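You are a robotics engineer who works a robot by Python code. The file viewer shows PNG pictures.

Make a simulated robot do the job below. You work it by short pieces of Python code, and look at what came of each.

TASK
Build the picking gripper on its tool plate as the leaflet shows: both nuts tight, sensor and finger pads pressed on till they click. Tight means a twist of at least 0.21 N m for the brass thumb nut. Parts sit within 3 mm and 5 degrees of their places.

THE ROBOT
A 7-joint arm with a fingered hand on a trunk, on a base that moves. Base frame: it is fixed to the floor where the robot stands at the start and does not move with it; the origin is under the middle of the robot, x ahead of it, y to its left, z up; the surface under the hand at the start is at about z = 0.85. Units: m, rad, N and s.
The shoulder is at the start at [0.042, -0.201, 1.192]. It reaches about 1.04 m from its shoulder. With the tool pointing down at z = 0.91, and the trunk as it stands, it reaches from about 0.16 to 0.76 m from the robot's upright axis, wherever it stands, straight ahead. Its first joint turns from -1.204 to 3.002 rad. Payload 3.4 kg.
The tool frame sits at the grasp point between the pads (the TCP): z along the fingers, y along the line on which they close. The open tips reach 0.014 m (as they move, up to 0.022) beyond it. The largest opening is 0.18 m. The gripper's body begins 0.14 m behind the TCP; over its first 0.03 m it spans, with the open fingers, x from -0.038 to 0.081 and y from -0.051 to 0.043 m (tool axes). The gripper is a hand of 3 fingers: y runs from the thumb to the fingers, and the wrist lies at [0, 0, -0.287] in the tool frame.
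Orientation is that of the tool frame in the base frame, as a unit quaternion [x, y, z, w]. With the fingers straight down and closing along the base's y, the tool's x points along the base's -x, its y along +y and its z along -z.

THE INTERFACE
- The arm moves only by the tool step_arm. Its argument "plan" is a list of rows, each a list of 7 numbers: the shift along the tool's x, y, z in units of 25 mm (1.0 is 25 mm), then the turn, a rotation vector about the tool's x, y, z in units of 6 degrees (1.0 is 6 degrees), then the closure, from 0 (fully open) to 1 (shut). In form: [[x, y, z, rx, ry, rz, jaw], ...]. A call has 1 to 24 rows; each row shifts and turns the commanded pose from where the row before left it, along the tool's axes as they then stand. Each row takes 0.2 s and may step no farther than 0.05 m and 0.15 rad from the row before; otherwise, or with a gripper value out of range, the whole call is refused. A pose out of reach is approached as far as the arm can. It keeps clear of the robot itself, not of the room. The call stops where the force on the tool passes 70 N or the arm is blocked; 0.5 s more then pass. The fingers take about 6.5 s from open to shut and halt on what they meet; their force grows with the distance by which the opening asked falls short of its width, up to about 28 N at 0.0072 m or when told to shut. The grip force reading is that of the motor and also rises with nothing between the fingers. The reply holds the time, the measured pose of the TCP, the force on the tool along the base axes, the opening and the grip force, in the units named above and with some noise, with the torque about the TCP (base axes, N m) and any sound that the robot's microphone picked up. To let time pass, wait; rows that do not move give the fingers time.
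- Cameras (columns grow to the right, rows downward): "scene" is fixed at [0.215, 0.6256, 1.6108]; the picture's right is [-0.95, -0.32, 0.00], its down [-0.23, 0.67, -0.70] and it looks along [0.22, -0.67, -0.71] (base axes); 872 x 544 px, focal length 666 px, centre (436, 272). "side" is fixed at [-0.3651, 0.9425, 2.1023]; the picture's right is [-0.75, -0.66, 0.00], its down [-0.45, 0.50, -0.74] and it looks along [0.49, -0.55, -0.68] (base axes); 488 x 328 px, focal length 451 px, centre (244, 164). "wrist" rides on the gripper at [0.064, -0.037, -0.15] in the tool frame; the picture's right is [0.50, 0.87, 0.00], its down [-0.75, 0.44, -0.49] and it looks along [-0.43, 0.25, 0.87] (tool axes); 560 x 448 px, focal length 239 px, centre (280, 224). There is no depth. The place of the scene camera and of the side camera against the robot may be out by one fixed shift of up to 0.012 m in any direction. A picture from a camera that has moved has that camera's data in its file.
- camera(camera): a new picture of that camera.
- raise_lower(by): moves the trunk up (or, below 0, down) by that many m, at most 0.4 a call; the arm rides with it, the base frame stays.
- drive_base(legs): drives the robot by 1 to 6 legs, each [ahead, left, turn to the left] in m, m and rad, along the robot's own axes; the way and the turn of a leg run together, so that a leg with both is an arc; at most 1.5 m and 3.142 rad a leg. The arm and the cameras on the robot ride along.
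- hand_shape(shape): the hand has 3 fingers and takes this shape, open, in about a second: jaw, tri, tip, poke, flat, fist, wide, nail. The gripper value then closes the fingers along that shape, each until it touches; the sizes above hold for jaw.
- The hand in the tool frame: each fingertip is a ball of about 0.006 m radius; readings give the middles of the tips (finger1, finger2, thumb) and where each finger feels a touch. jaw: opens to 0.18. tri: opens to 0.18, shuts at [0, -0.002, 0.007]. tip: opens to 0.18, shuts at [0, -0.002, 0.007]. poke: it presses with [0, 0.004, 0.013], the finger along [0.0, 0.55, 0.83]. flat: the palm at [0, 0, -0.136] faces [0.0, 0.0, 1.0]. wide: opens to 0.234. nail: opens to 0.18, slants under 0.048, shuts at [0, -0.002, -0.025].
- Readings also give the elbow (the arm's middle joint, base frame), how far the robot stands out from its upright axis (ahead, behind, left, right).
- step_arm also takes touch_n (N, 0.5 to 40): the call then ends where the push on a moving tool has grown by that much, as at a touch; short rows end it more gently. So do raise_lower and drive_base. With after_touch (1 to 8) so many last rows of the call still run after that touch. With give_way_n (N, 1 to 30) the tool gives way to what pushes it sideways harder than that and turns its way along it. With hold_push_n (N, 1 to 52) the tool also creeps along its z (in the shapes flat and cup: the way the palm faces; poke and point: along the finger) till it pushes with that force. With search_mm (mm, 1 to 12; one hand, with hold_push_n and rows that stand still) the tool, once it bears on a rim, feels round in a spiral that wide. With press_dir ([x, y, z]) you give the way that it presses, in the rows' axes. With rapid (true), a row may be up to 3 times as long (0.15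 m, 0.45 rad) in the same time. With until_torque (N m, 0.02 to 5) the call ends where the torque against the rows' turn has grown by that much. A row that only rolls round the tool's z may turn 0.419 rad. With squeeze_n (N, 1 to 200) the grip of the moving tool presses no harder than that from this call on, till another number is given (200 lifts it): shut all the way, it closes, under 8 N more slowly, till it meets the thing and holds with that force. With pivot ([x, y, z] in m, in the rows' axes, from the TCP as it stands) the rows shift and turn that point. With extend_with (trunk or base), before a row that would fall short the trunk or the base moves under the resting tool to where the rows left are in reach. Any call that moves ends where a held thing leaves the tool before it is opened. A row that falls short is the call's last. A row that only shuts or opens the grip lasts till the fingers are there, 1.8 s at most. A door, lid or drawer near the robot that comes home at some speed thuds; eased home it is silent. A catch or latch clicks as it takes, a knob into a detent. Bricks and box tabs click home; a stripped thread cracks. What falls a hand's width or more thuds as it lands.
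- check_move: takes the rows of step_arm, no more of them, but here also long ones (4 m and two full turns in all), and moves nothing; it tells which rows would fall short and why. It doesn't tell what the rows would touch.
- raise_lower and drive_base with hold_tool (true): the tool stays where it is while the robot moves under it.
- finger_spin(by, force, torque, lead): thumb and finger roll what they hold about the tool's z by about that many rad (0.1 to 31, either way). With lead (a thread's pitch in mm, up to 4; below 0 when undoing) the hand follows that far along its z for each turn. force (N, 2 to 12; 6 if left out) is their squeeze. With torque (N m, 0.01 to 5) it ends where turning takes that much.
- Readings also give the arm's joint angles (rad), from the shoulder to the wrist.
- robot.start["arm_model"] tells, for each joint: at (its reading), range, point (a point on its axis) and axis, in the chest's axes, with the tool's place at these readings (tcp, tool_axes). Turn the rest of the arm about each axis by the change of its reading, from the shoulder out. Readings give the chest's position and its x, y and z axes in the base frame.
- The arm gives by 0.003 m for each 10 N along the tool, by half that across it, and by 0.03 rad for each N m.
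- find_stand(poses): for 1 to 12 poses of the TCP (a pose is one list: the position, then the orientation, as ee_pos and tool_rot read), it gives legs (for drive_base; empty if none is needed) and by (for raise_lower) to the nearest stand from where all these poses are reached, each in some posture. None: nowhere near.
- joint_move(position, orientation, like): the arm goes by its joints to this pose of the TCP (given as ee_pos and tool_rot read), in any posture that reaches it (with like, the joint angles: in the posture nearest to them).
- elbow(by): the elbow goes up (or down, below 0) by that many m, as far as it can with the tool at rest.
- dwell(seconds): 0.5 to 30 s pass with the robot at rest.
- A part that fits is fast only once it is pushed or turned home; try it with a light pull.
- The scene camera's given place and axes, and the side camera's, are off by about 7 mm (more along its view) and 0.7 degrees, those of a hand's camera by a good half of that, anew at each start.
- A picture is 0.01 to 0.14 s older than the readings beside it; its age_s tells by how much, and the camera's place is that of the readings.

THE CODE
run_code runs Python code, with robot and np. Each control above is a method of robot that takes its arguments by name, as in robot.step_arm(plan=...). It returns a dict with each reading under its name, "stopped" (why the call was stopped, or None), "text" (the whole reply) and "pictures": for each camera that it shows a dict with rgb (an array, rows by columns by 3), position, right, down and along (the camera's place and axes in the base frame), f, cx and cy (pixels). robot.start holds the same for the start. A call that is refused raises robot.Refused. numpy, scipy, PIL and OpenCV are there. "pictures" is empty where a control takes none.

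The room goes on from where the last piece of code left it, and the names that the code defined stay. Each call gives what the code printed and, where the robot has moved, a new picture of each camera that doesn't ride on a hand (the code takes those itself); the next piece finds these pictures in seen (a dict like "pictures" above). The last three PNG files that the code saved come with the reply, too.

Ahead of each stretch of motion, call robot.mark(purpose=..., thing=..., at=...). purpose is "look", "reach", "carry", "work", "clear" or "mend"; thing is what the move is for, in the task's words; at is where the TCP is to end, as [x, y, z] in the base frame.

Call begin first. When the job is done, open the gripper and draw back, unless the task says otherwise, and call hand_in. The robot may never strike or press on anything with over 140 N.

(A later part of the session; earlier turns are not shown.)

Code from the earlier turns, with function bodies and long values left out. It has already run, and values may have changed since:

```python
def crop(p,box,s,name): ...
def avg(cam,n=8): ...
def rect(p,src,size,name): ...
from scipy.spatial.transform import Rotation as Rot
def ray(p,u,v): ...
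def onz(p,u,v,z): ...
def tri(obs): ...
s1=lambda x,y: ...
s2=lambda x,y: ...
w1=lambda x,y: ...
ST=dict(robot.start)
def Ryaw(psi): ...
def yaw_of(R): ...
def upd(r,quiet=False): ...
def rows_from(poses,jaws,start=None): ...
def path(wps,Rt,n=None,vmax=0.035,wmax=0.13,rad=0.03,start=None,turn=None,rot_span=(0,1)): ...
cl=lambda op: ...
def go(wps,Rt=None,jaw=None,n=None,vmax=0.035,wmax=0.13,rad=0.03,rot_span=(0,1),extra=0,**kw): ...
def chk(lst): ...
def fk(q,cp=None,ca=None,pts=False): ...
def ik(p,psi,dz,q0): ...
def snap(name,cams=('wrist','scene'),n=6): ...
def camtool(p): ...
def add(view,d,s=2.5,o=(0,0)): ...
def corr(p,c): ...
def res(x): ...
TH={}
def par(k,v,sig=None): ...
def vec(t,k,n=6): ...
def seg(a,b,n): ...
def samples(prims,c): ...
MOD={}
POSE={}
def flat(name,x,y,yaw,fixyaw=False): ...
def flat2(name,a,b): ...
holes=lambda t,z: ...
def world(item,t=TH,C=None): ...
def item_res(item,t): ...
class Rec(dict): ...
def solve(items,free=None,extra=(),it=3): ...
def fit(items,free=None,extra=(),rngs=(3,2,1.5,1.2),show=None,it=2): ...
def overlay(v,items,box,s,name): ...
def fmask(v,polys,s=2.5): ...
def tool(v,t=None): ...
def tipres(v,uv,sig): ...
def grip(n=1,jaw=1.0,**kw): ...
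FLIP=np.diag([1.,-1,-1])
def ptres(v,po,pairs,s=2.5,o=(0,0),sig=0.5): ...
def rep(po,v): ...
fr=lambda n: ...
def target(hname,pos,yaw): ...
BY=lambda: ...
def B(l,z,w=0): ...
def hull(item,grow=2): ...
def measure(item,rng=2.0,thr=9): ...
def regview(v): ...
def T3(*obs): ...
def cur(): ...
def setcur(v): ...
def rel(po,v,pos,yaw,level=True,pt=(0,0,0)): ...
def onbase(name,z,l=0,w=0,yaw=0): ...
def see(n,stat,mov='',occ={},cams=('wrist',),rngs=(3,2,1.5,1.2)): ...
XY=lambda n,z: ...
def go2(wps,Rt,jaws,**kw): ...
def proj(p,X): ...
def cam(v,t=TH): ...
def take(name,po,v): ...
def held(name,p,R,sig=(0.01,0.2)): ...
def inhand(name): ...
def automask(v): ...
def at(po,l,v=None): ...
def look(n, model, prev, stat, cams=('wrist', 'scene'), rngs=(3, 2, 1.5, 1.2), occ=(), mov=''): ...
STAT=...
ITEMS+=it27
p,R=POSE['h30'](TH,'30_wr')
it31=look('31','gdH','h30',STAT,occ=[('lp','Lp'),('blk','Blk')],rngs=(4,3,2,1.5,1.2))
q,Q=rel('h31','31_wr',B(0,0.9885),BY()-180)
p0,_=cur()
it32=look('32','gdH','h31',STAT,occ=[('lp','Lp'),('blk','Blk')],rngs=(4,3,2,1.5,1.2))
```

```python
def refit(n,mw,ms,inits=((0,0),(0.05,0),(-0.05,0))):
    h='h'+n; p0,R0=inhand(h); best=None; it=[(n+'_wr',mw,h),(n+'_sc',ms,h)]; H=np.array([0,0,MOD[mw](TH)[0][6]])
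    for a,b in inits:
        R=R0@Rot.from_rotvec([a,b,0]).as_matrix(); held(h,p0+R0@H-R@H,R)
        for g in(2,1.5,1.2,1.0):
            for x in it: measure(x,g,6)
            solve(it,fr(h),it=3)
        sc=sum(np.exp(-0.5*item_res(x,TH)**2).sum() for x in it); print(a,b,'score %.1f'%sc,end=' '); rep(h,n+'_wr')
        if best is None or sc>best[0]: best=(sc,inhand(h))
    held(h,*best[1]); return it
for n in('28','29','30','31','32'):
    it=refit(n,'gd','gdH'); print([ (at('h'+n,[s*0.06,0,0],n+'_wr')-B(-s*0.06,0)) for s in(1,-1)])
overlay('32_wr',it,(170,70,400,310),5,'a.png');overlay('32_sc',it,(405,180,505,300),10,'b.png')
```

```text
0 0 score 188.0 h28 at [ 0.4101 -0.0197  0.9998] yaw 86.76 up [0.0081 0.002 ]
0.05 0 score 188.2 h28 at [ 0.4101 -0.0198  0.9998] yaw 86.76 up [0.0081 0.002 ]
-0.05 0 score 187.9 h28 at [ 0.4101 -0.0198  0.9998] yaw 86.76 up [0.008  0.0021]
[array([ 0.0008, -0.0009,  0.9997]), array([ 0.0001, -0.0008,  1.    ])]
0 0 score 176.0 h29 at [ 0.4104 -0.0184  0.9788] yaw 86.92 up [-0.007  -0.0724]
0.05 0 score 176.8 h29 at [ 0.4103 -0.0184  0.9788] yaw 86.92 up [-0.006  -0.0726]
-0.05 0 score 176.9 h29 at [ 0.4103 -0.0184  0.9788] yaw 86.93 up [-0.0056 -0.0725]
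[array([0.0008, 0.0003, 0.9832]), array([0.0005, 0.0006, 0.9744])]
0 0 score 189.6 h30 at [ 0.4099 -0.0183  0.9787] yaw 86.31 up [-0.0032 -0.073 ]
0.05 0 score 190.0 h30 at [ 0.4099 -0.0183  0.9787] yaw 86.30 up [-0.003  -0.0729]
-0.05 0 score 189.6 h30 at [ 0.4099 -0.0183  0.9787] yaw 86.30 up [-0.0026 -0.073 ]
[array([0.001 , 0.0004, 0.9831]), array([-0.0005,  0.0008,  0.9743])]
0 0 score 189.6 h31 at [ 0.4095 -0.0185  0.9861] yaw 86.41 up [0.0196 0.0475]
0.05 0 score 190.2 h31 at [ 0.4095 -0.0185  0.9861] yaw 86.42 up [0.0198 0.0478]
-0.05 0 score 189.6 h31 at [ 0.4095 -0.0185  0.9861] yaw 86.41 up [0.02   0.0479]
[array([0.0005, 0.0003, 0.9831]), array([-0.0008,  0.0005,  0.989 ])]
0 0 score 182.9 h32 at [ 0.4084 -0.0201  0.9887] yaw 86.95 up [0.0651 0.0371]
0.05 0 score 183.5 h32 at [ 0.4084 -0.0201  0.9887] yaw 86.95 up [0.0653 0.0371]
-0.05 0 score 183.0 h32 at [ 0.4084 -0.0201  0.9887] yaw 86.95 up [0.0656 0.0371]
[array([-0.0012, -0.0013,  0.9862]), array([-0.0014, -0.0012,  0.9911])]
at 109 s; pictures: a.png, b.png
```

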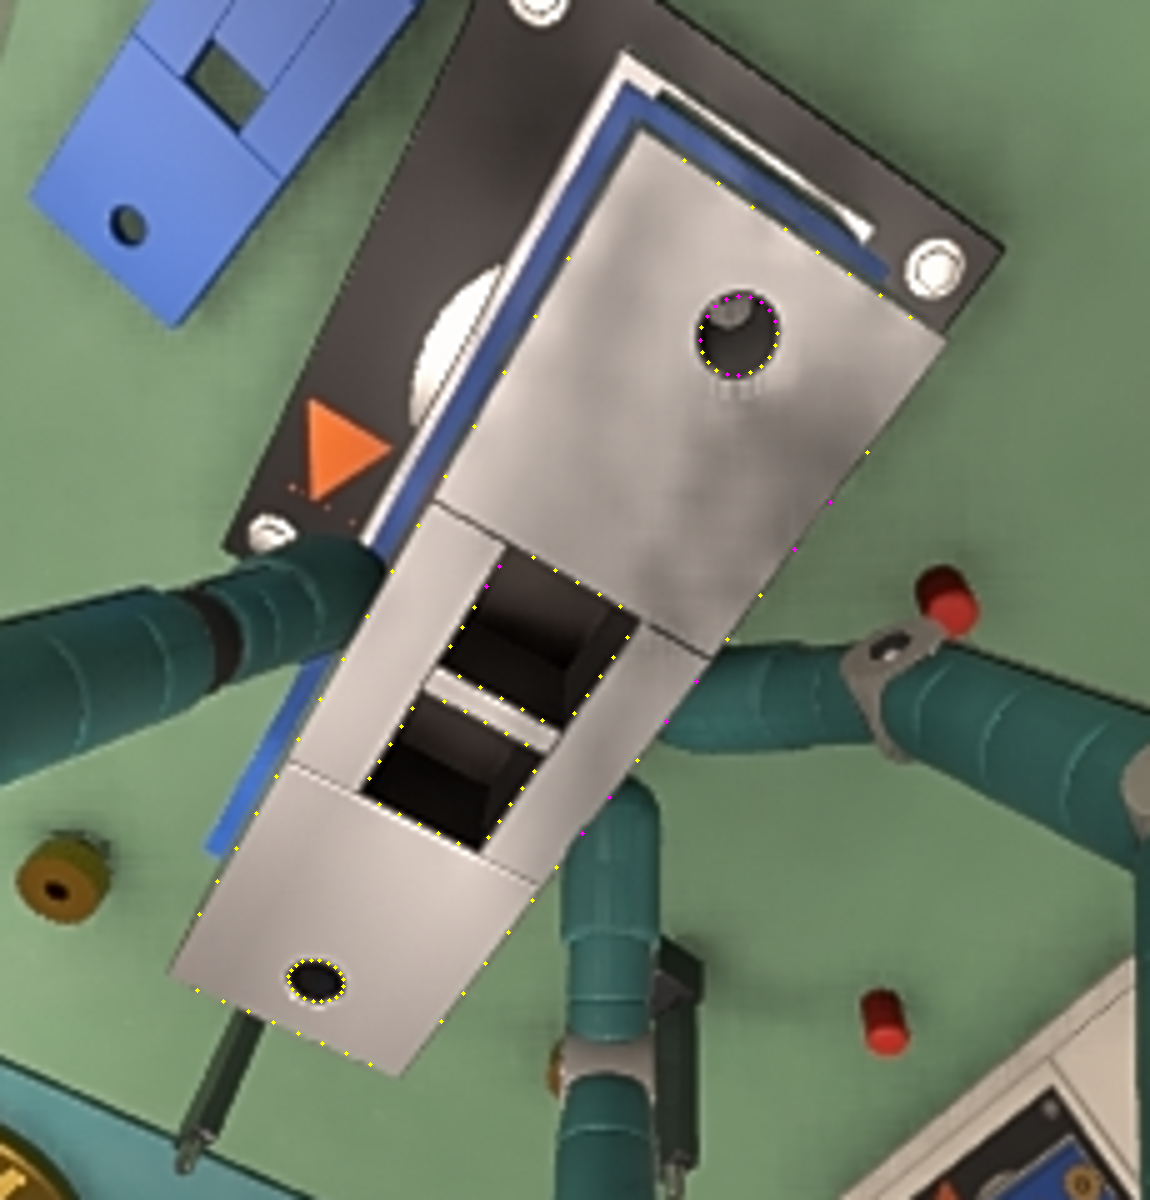

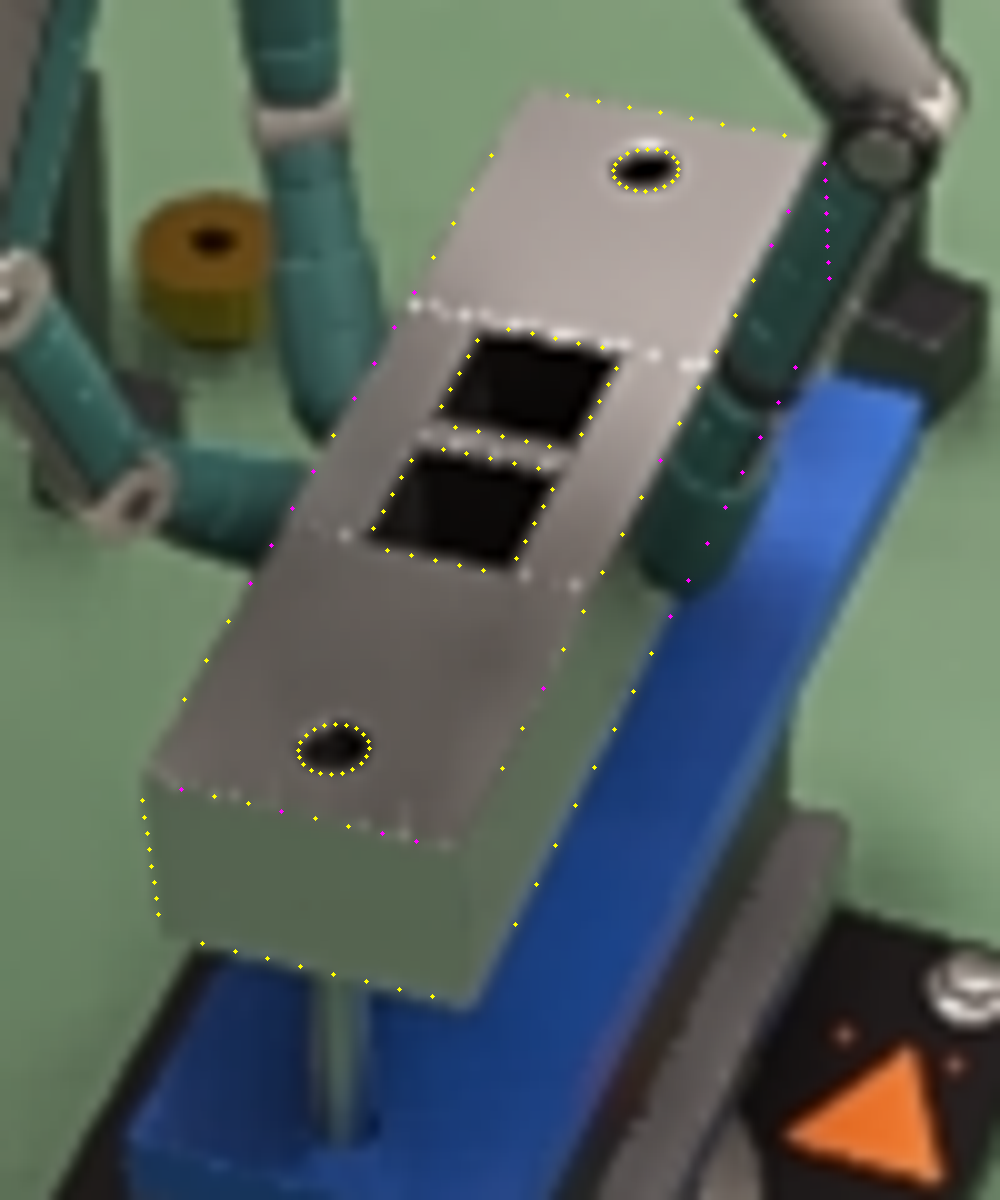

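```python
q,Q=rel('h32','32_wr',B(0,0.9872)+[0.0001,-0.0001,0],BY()-180)
r=go([q],Q,wmax=0.025,vmax=0.002,touch_n=10)
def lookg(n,prev):
    look(n,'gd',prev,STAT,occ=[('lp','Lp'),('blk','Blk')],rngs=(4,3,2,1.5,1.2)); it=refit(n,'gd','gdH'); d=[ (at('h'+n,[s*0.06,0,0],n+'_wr')-B(-s*0.06,0)) for s in(1,-1)]; print(d); return it,np.array(d)
it,d=lookg('33','h32')
```

```text
t 110.0 p [ 0.4204 -0.0175  1.0137] yaw 88.00 z [-0.0058 -0.0509] F [1.7, 0.2, -3.9] T [0.02, -0.12, 0.0] op 0.0475 gf 15.4 stop None
   tips [[0.0103, 0.0139, 0.0039], [-0.0107, 0.014, 0.0041], [0.0002, -0.0377, 0.0074]] q [1.772, 0.967, -1.442, 2.042, 1.724, -1.798, 1.124] {'touch': [[0.0101, 0.0101, 0.0039], [-0.0107, 0.0099, 0.0038], [0.0005, -0.0332, 0.0067]], "joints allow a turn about the tool's z of": [1.92, -4.014]}
med px 0.170 n 549 33_wr.0=-0.0004(0.2) 33_wr.1=-0.0010(0.2) 33_wr.2=-0.0008(0.1) 33_wr.3=0.0013(0.6) 33_wr.4=0.0012(0.5) 33_wr.5=0.0003(0.4) h33.0=-0.0010(0.1) h33.1=-0.0121(0.2) h33.2=0.0269(0.2) h33.3=0.0055(7.5) h33.4=-0.0056(1.8) h33.5=-0.0046(1.0)
h33 at [ 0.4084 -0.0185  0.987 ] yaw 86.99 up [0.014  0.0016]
0 0 score 184.2 h33 at [ 0.4085 -0.0186  0.9868] yaw 86.98 up [0.0119 0.003 ]
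0.05 0 score 183.3 h33 at [ 0.4085 -0.0186  0.9868] yaw 86.98 up [0.0117 0.0031]
-0.05 0 score 183.1 h33 at [ 0.4085 -0.0186  0.9868] yaw 86.98 up [0.0118 0.003 ]
[array([-0.0011,  0.0003,  0.9866]), array([-0.0012,  0.0003,  0.9871])]
at 110 s; pictures: scene, side
```

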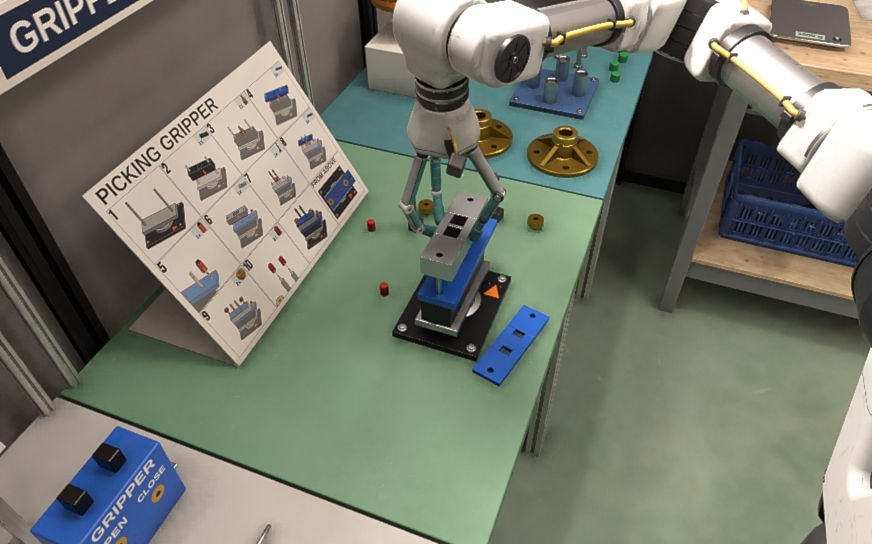

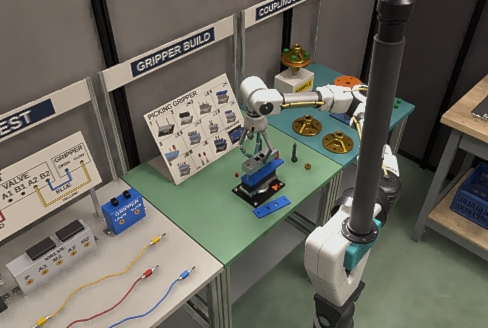

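```python
setcur('33_wr'); p0,R0=cur()
r=go([p0+[0.0018,-0.0004,-0.0012]],None,n=2,extra=2)
it,d=lookg('34','h33')
if np.abs(d[:,:2]).max()<0.0006:
    setcur('34_wr'); p0,R0=cur(); c=np.r_[-d[:,:2].mean(0)*0.7,0]
    robot.mark(purpose='carry',thing='grey guide block',at=(p0-[0,0,0.042]).tolist())
    r=go([p0+c+[0,0,-0.001],p0+c-[0,0,0.044]],None,vmax=0.004,rad=0.0005,touch_n=3.5)
    it,d=lookg('35','h34')
```

```text
t 111.8 p [ 0.4227 -0.0163  1.0126] yaw 88.07 z [-0.0074 -0.0484] F [0.9, -0.4, -4.0] T [-0.02, -0.06, 0.04] op 0.0483 gf 15.9 stop None
   tips [[0.0101, 0.0139, 0.0024], [-0.0109, 0.0132, 0.0033], [0.0002, -0.0377, 0.0074]] q [1.77, 0.965, -1.442, 2.035, 1.723, -1.796, 1.117] {'mean force': [-0.33, 0.28, -4.56], 'touch': [[0.0102, 0.0099, 0.0039], [-0.0104, 0.0083, 0.0033], [0.0004, -0.0343, 0.007]], "joints allow a turn about the tool's z of": [1.92, -4.014]}
med px 0.172 n 524 34_wr.0=-0.0017(0.2) 34_wr.1=0.0002(0.2) 34_wr.2=-0.0003(0.1) 34_wr.3=-0.0014(0.6) 34_wr.4=0.0002(0.5) 34_wr.5=0.0000(0.4) h34.0=-0.0006(0.1) h34.1=-0.0126(0.2) h34.2=0.0270(0.2) h34.3=-0.0012(8.4) h34.4=-0.0252(2.0) h34.5=0.0026(1.1)
h34 at [ 0.4093 -0.0189  0.986 ] yaw 87.15 up [ 0.0097 -0.0243]
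0 0 score 177.6 h34 at [ 0.4094 -0.0189  0.9859] yaw 87.22 up [ 0.0063 -0.0217]
0.05 0 score 178.1 h34 at [ 0.4094 -0.0189  0.9859] yaw 87.21 up [ 0.0062 -0.0215]
-0.05 0 score 177.0 h34 at [ 0.4094 -0.0189  0.9859] yaw 87.21 up [ 0.0067 -0.0217]
[array([-0.0004, -0.    ,  0.9871]), array([-0.0001, -0.    ,  0.9846])]
t 115.6 p [ 0.4225 -0.0166  0.9707] yaw 88.10 z [-0.0083 -0.051 ] F [0.5, 1.4, -3.3] T [0.01, 0.0, 0.01] op 0.0488 gf 17.6 stop stopped in row 15: the force on the tool changed by as much as was asked; the commanded pose now lies on the row's line, as far along as the tool got
   tips [[0.0101, 0.0139, 0.0024], [-0.0104, 0.012, 0.0033], [0.0003, -0.0383, 0.0075]] q [1.714, 0.977, -1.491, 2.058, 1.655, -1.73, 1.117] {'touch': [[0.0094, 0.0085, 0.0037], [-0.0101, 0.0088, 0.004], [-0.0008, -0.0352, 0.0072]], "joints allow a turn about the tool's z of": [1.92, -4.014], 'stopped in row 15': "the force on the tool changed by as much as was asked; the commanded pose now lies on the row's line, as far along as the tool got"}
med px 0.181 n 457 35_wr.0=-0.0005(0.2) 35_wr.1=0.0007(0.2) 35_wr.2=-0.0004(0.1) 35_wr.3=0.0008(0.7) 35_wr.4=0.0005(0.5) 35_wr.5=0.0010(0.4) h35.0=-0.0012(0.1) h35.1=-0.0132(0.2) h35.2=0.0266(0.2) h35.3=0.0045(8.0) h35.4=0.0248(2.1) h35.5=-0.0081(1.1)
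h35 at [ 0.4089 -0.0187  0.945 ] yaw 86.76 up [0.014  0.0032]
0 0 score 167.1 h35 at [ 0.4092 -0.0188  0.9449] yaw 86.71 up [0.008  0.0064]
0.05 0 score 166.8 h35 at [ 0.4091 -0.0188  0.9449] yaw 86.71 up [0.0082 0.0063]
-0.05 0 score 166.8 h35 at [ 0.4092 -0.0188  0.9449] yaw 86.71 up [0.008  0.0064]
[array([-0.0001,  0.0001,  0.9445]), array([-0.0009,  0.0001,  0.9453])]
at 116 s; pictures: scene, side
```

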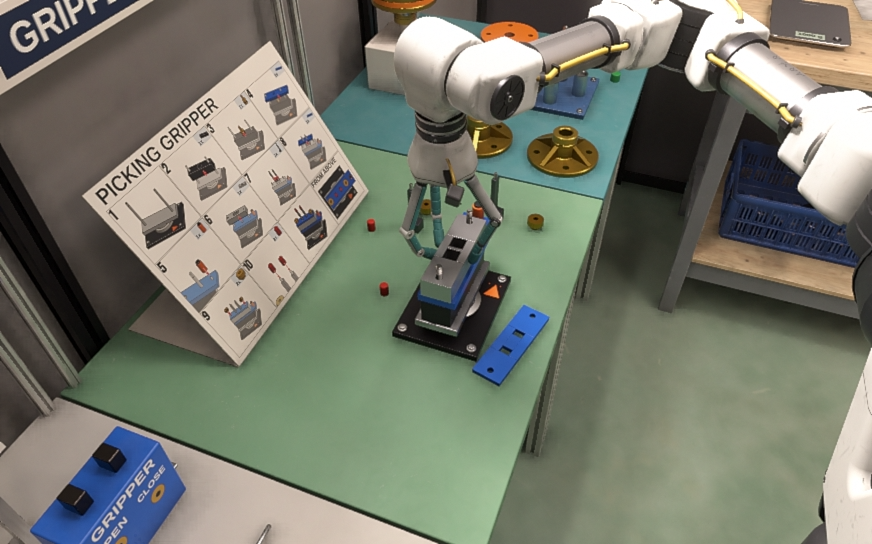

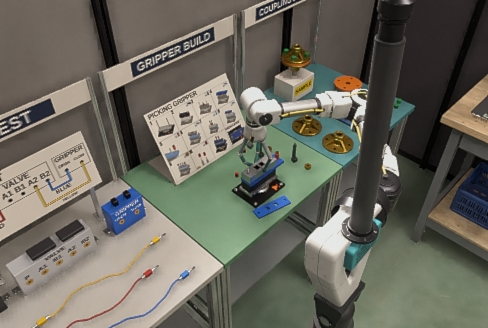

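```python
onbase('Gd',0.0938,w=-0.0004)
setcur('35_wr'); p0,R0=cur()
robot.mark(purpose='clear',thing='grey guide block',at=[float(p0[0]),float(p0[1]),1.035])
grip(1,cl(0.08))
def jawgrip(j,psi,z=0.930):
    c=at(j,[0.006,0,0]); c[2]=z; return c+Ryaw(psi).apply([0,0.001,0])
psi=np.degrees(TH['jaw1.a'])+90; g=jawgrip('jaw1',psi); print(g,psi)
robot.mark(purpose='reach',thing='first gripper finger',at=g.tolist())
if ST['opening']>0.075:
    go2([(p0[0],p0[1],1.04),(g[0],g[1],1.04),(g[0],g[1],0.972)],psi,lambda i,p:cl(0.08) if i<2 else cl(0.032),rad=0.04,rot_span=(0.2,0.85),vmax=0.028)
    it36=see('36',[('jaw','jaw1'),('jaw','jaw2'),('nut','nut1'),('pad','pad2'),('pad','pad1'),'base'],'',{'base':[('lp','Lp'),('blk','Blk')]},cams=('wrist','scene'))
    ITEMS+=it36
    x=[('36_sc','gdH','Gd')]; fit(x,fr('Gd'))
    overlay('36_wr',it36,(0,0,560,448),2.5,'a.png');overlay('36_sc',x,(380,190,530,370),6,'b.png')
```

```text
t 117.3 p [ 0.4215 -0.0165  0.9704] yaw 88.04 z [-0.0017 -0.0469] F [-0.4, -0.3, 0.1] T [0.01, -0.02, 0.01] op 0.0805 gf 0.1 stop None
   tips [[0.0406, 0.0241, 0.0065], [-0.0389, 0.0238, 0.007], [0.0001, -0.0463, 0.0071]] q [1.71, 0.981, -1.489, 2.065, 1.649, -1.721, 1.119] {'mean force': [0.19, 0.03, -0.75], "joints allow a turn about the tool's z of": [1.92, -4.014]}
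[ 0.5319 -0.1726  0.93  ] 79.23908734618622
t 120.8 p [ 0.5331 -0.1724  0.9717] yaw 79.51 z [-0.005   0.0028] F [0.2, -0.2, -0.4] T [-0.03, -0.02, -0.01] op 0.0325 gf 0.0 stop None
   tips [[0.0191, 0.0105, 0.0068], [-0.019, 0.0108, 0.0076], [0.0004, -0.022, 0.007]] q [1.691, 0.955, -1.48, 1.477, 1.588, -1.709, 0.707] {"joints allow a turn about the tool's z of": [2.269, -3.665]}
med px 0.168 n 196 36_wr.0=-0.0004(0.2) 36_wr.1=0.0002(0.2) 36_wr.2=-0.0002(0.2) 36_wr.3=-0.0021(0.9) 36_wr.4=0.0015(0.8) 36_wr.5=0.0017(0.6)
tool [ 0.5334 -0.1721  0.972 ] 79.43254430647033
med px 0.193 n 145 Gd.a=-0.0048(1.6) Gd.l=-0.0006(0.5) Gd.w=-0.0004(0.2) Gd.z=0.0947(0.6)
at 121 s; pictures: scene, side, a.png, b.png
```

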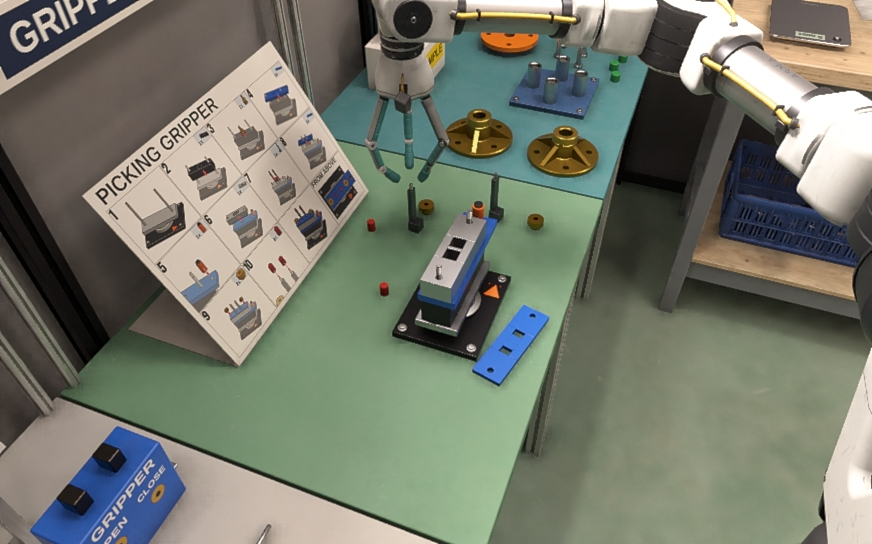

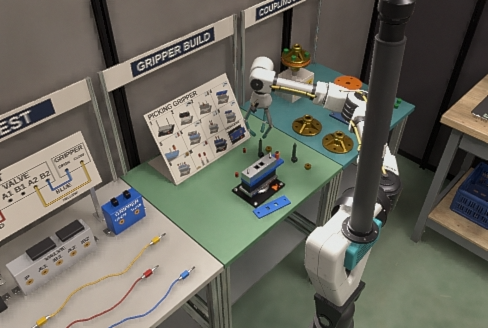

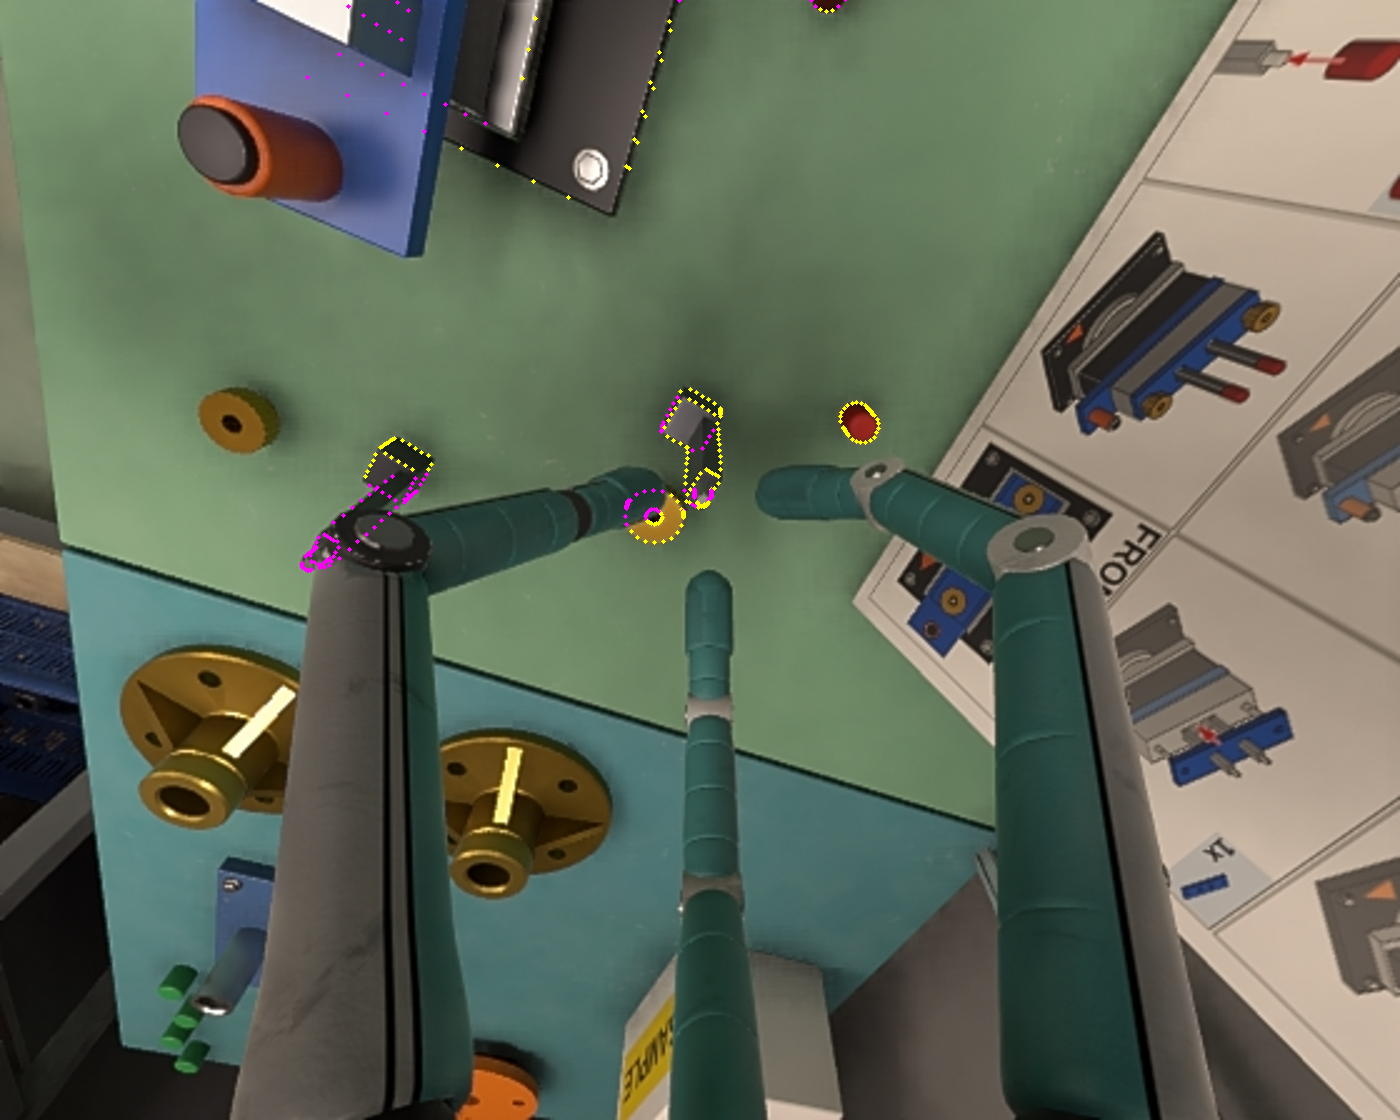

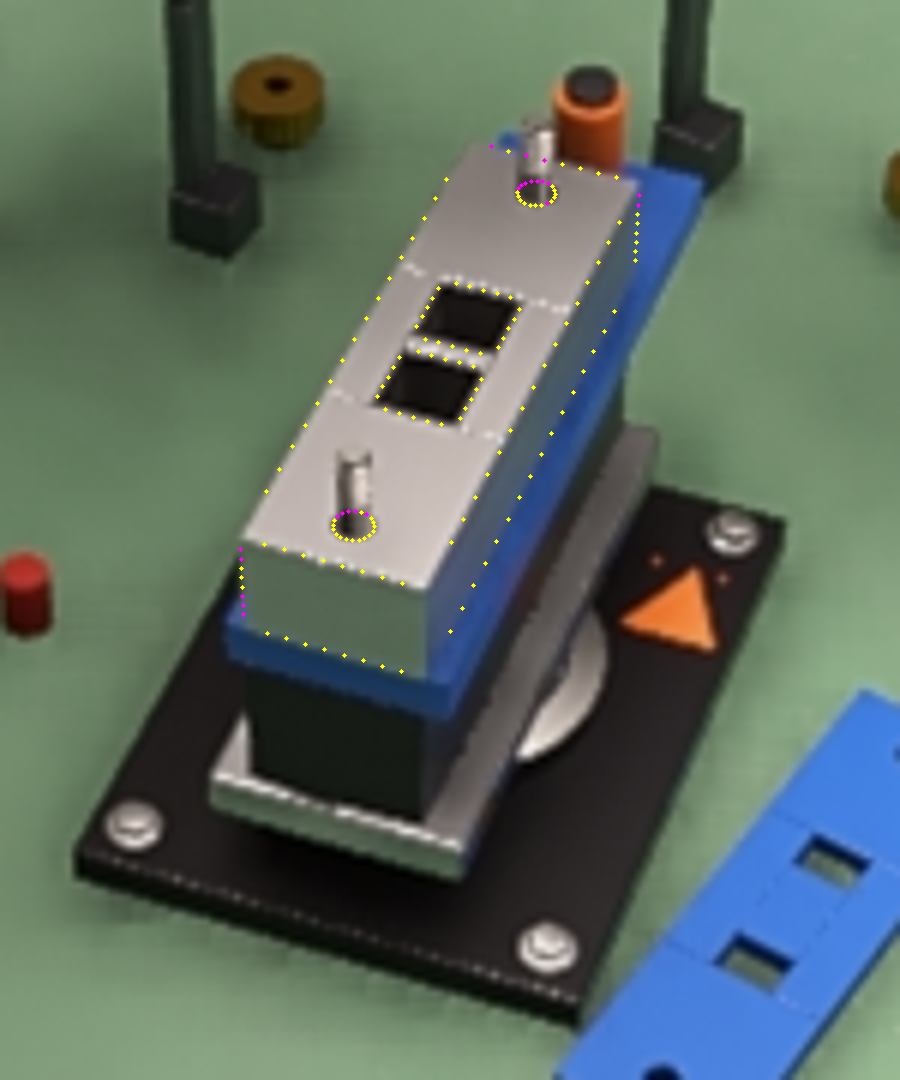

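```python
def jawgrip(j,psi,z=0.930):
    c=at(j,[0.006,0,0]); c[2]=z; return c+Ryaw(psi).apply([0,0.0017,0])
g=jawgrip('jaw1',psi); setcur('36_wr')
r=go([g+[0,0,0.028],g],psi,jaw=cl(0.025),vmax=0.008,rad=0.005,touch_n=2.5)
if not r['stopped']: grip(2,squeeze_n=14)
snap('37'); take('h37','jaw1','37_wr'); x=[('37_wr','jaw','h37'),('37_sc','jaw','h37')]
fit(x+[('37_wr','jaw','jaw2'),('37_wr','pad','pad2'),('37_wr','nut','nut2')],fr('h37 37_wr')); rep('h37','37_wr')
overlay('37_wr',x,(220,130,350,270),8,'a.png');overlay('37_sc',x,(380,150,460,250),10,'b.png')
```

```text
t 123.3 p [ 0.5318 -0.1738  0.929 ] yaw 78.94 z [ 0.0061 -0.0017] F [0.6, 0.4, 0.2] T [0.01, -0.02, 0.06] op 0.0259 gf 0.0 stop None
   tips [[0.0159, 0.0094, 0.0069], [-0.016, 0.0095, 0.0071], [0.0003, -0.018, 0.0064]] q [1.62, 0.972, -1.489, 1.508, 1.546, -1.634, 0.724] {"joints allow a turn about the tool's z of": [2.269, -3.665]}
t 125.2 p [ 0.5319 -0.1738  0.9289] yaw 78.94 z [ 0.0055 -0.0009] F [-0.1, -0.7, 0.8] T [0.0, 0.02, 0.01] op 0.01 gf 9.6 stop None
   tips [[0.004, 0.0046, 0.0062], [-0.0048, 0.0049, 0.0043], [0.0002, -0.0103, 0.0067]] q [1.62, 0.972, -1.489, 1.508, 1.546, -1.634, 0.724] {'mean force': [0.01, 0.17, 0.09], 'touch': [[0.0032, 0.002, 0.006], [-0.0043, 0.0023, 0.0057], [0.0004, -0.0071, 0.0076]], "joints allow a turn about the tool's z of": [2.269, -3.665]}
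med px 0.168 n 275 h37.0=-0.0003(0.2) h37.1=-0.0062(0.1) h37.2=0.0788(0.4) h37.3=0.0133(2.5) h37.4=-0.0288(2.1) h37.5=0.0464(12.8)
h37 at [ 0.5267 -0.1727  0.8504] yaw 351.94 up [-0.032  -0.0089]
at 125 s; pictures: scene, side, a.png, b.png
```

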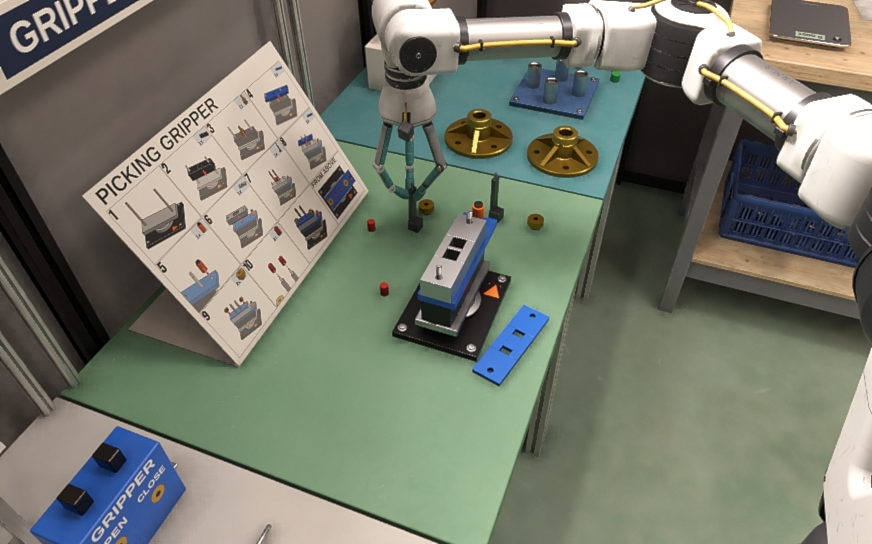

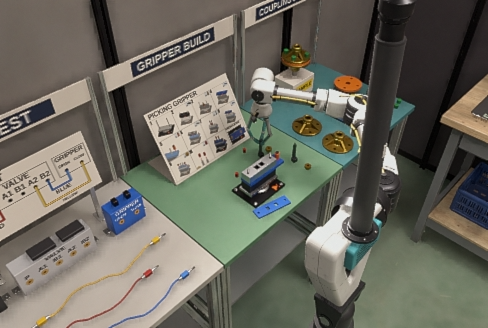

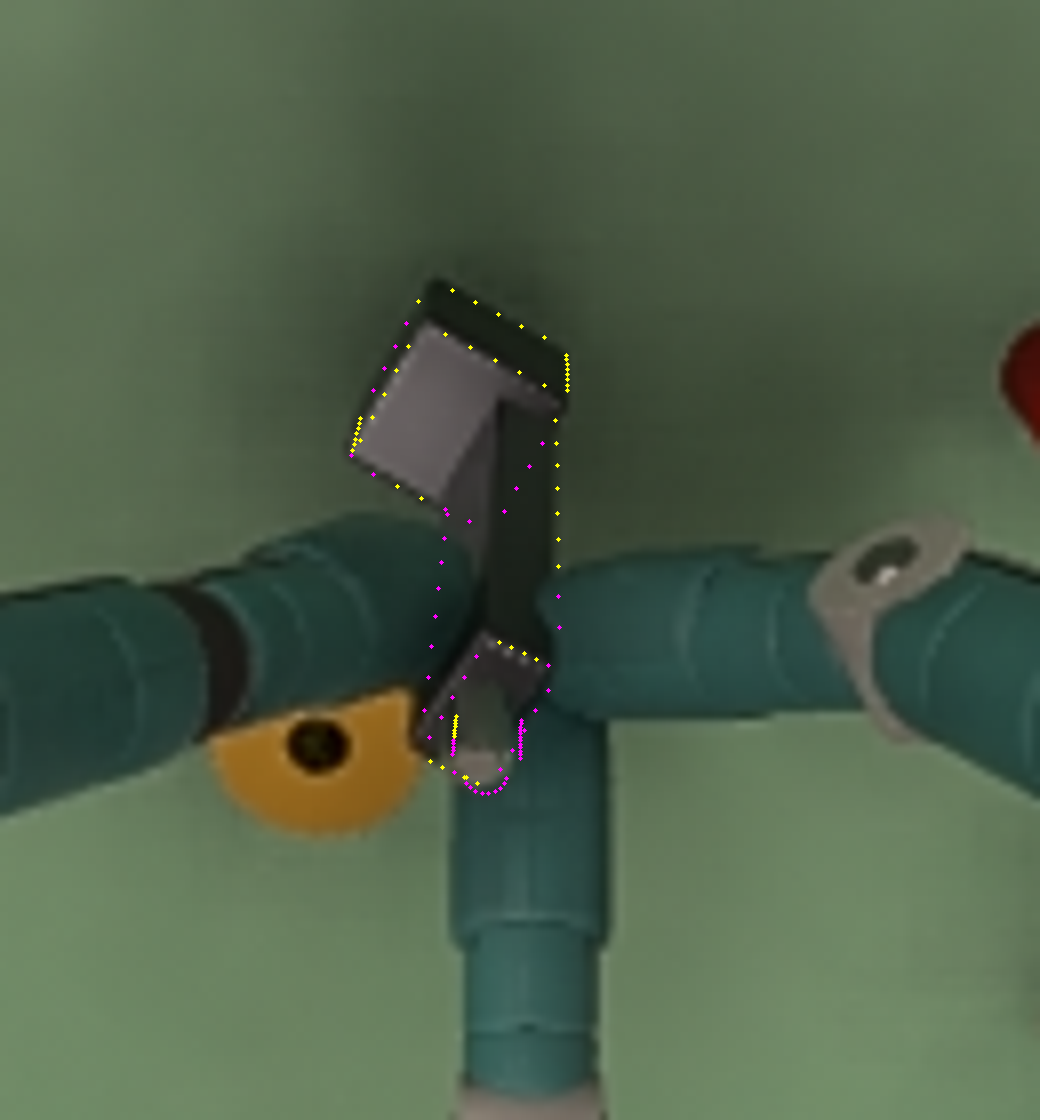

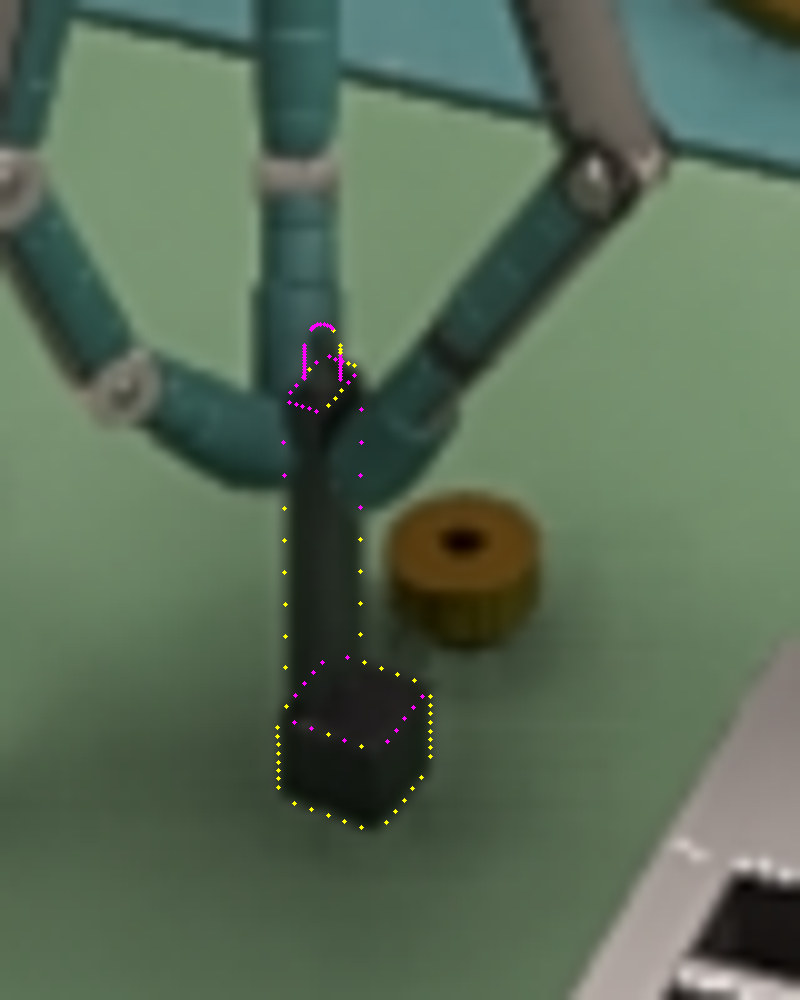

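```python
pk=lambda s,z:np.r_[at('Gd',[s*0.01265,0,0])[:2],z]
GY=lambda:BY()+np.degrees(TH['Gd.a'])
def targetv(h,pos,yaw):
    hp,hR=inhand(h); psi=yaw-np.degrees(np.arctan2(*(FLIP@hR)[1::-1,0])); return np.array(pos)-Ryaw(psi).apply(hp),psi%360
q,psi=targetv('h37',pk(-1,0.985),GY()-180); print(q,psi); p0,_=cur()
robot.mark(purpose='carry',thing='first gripper finger',at=[float(q[0]),float(q[1]),1.033])
go([(p0[0],p0[1],1.087),(q[0],q[1],1.087),q],psi,rad=0.06,vmax=0.026,rot_span=(0.1,0.92))
STAT=['cov','base',('gd','Gd'),('pad','pad1'),('nut','nut2'),('nut','nut1'),('pad','pad2'),('jaw','jaw2')]; STK=[('gd','Gd'),('lp','Lp'),('blk','Blk')]
it38=look('38','jaw','h37',STAT,occ=STK,rngs=(4,3,2,1.5,1.2))
overlay('38_wr',it38,(220,130,350,270),8,'a.png');overlay('38_sc',it38,(410,170,500,280),10,'b.png');overlay('38_wr',it38,(0,0,560,448),2.5,'c.png')
```

```text
[0.4104 0.0005 1.0638] 173.82280930847975
t 129.4 p [0.4101 0.0005 1.0654] yaw 174.06 z [-0.0041  0.0035] F [0.6, -0.7, -1.8] T [0.0, -0.03, -0.03] op 0.0118 gf 14.2 stop None
   tips [[0.0053, 0.0027, 0.0058], [-0.0057, 0.0024, 0.0051], [0.0005, -0.012, 0.0056]] q [1.868, 0.955, -1.408, 2.023, 1.85, -1.824, -0.354] {'touch': [[0.004, 0.0, 0.0062], [-0.0052, 0.0009, 0.0061], [-0.0003, -0.0088, 0.006]], "joints allow a turn about the tool's z of": [3.316, -2.618]}
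med px 0.170 n 547 38_wr.0=0.0010(0.2) 38_wr.1=0.0011(0.1) 38_wr.2=-0.0004(0.1) 38_wr.3=0.0010(0.5) 38_wr.4=-0.0009(0.4) 38_wr.5=-0.0009(0.3) h38.0=0.0004(0.1) h38.1=-0.0091(0.1) h38.2=0.0771(0.2) h38.3=-0.0043(1.9) h38.4=0.0014(1.4) h38.5=-0.0595(11.4)
h38 at [ 0.4083 -0.0077  0.989 ] yaw 83.65 up [ 0.0125 -0.0238]
at 129 s; pictures: scene, side, a.png, b.png, c.png
```

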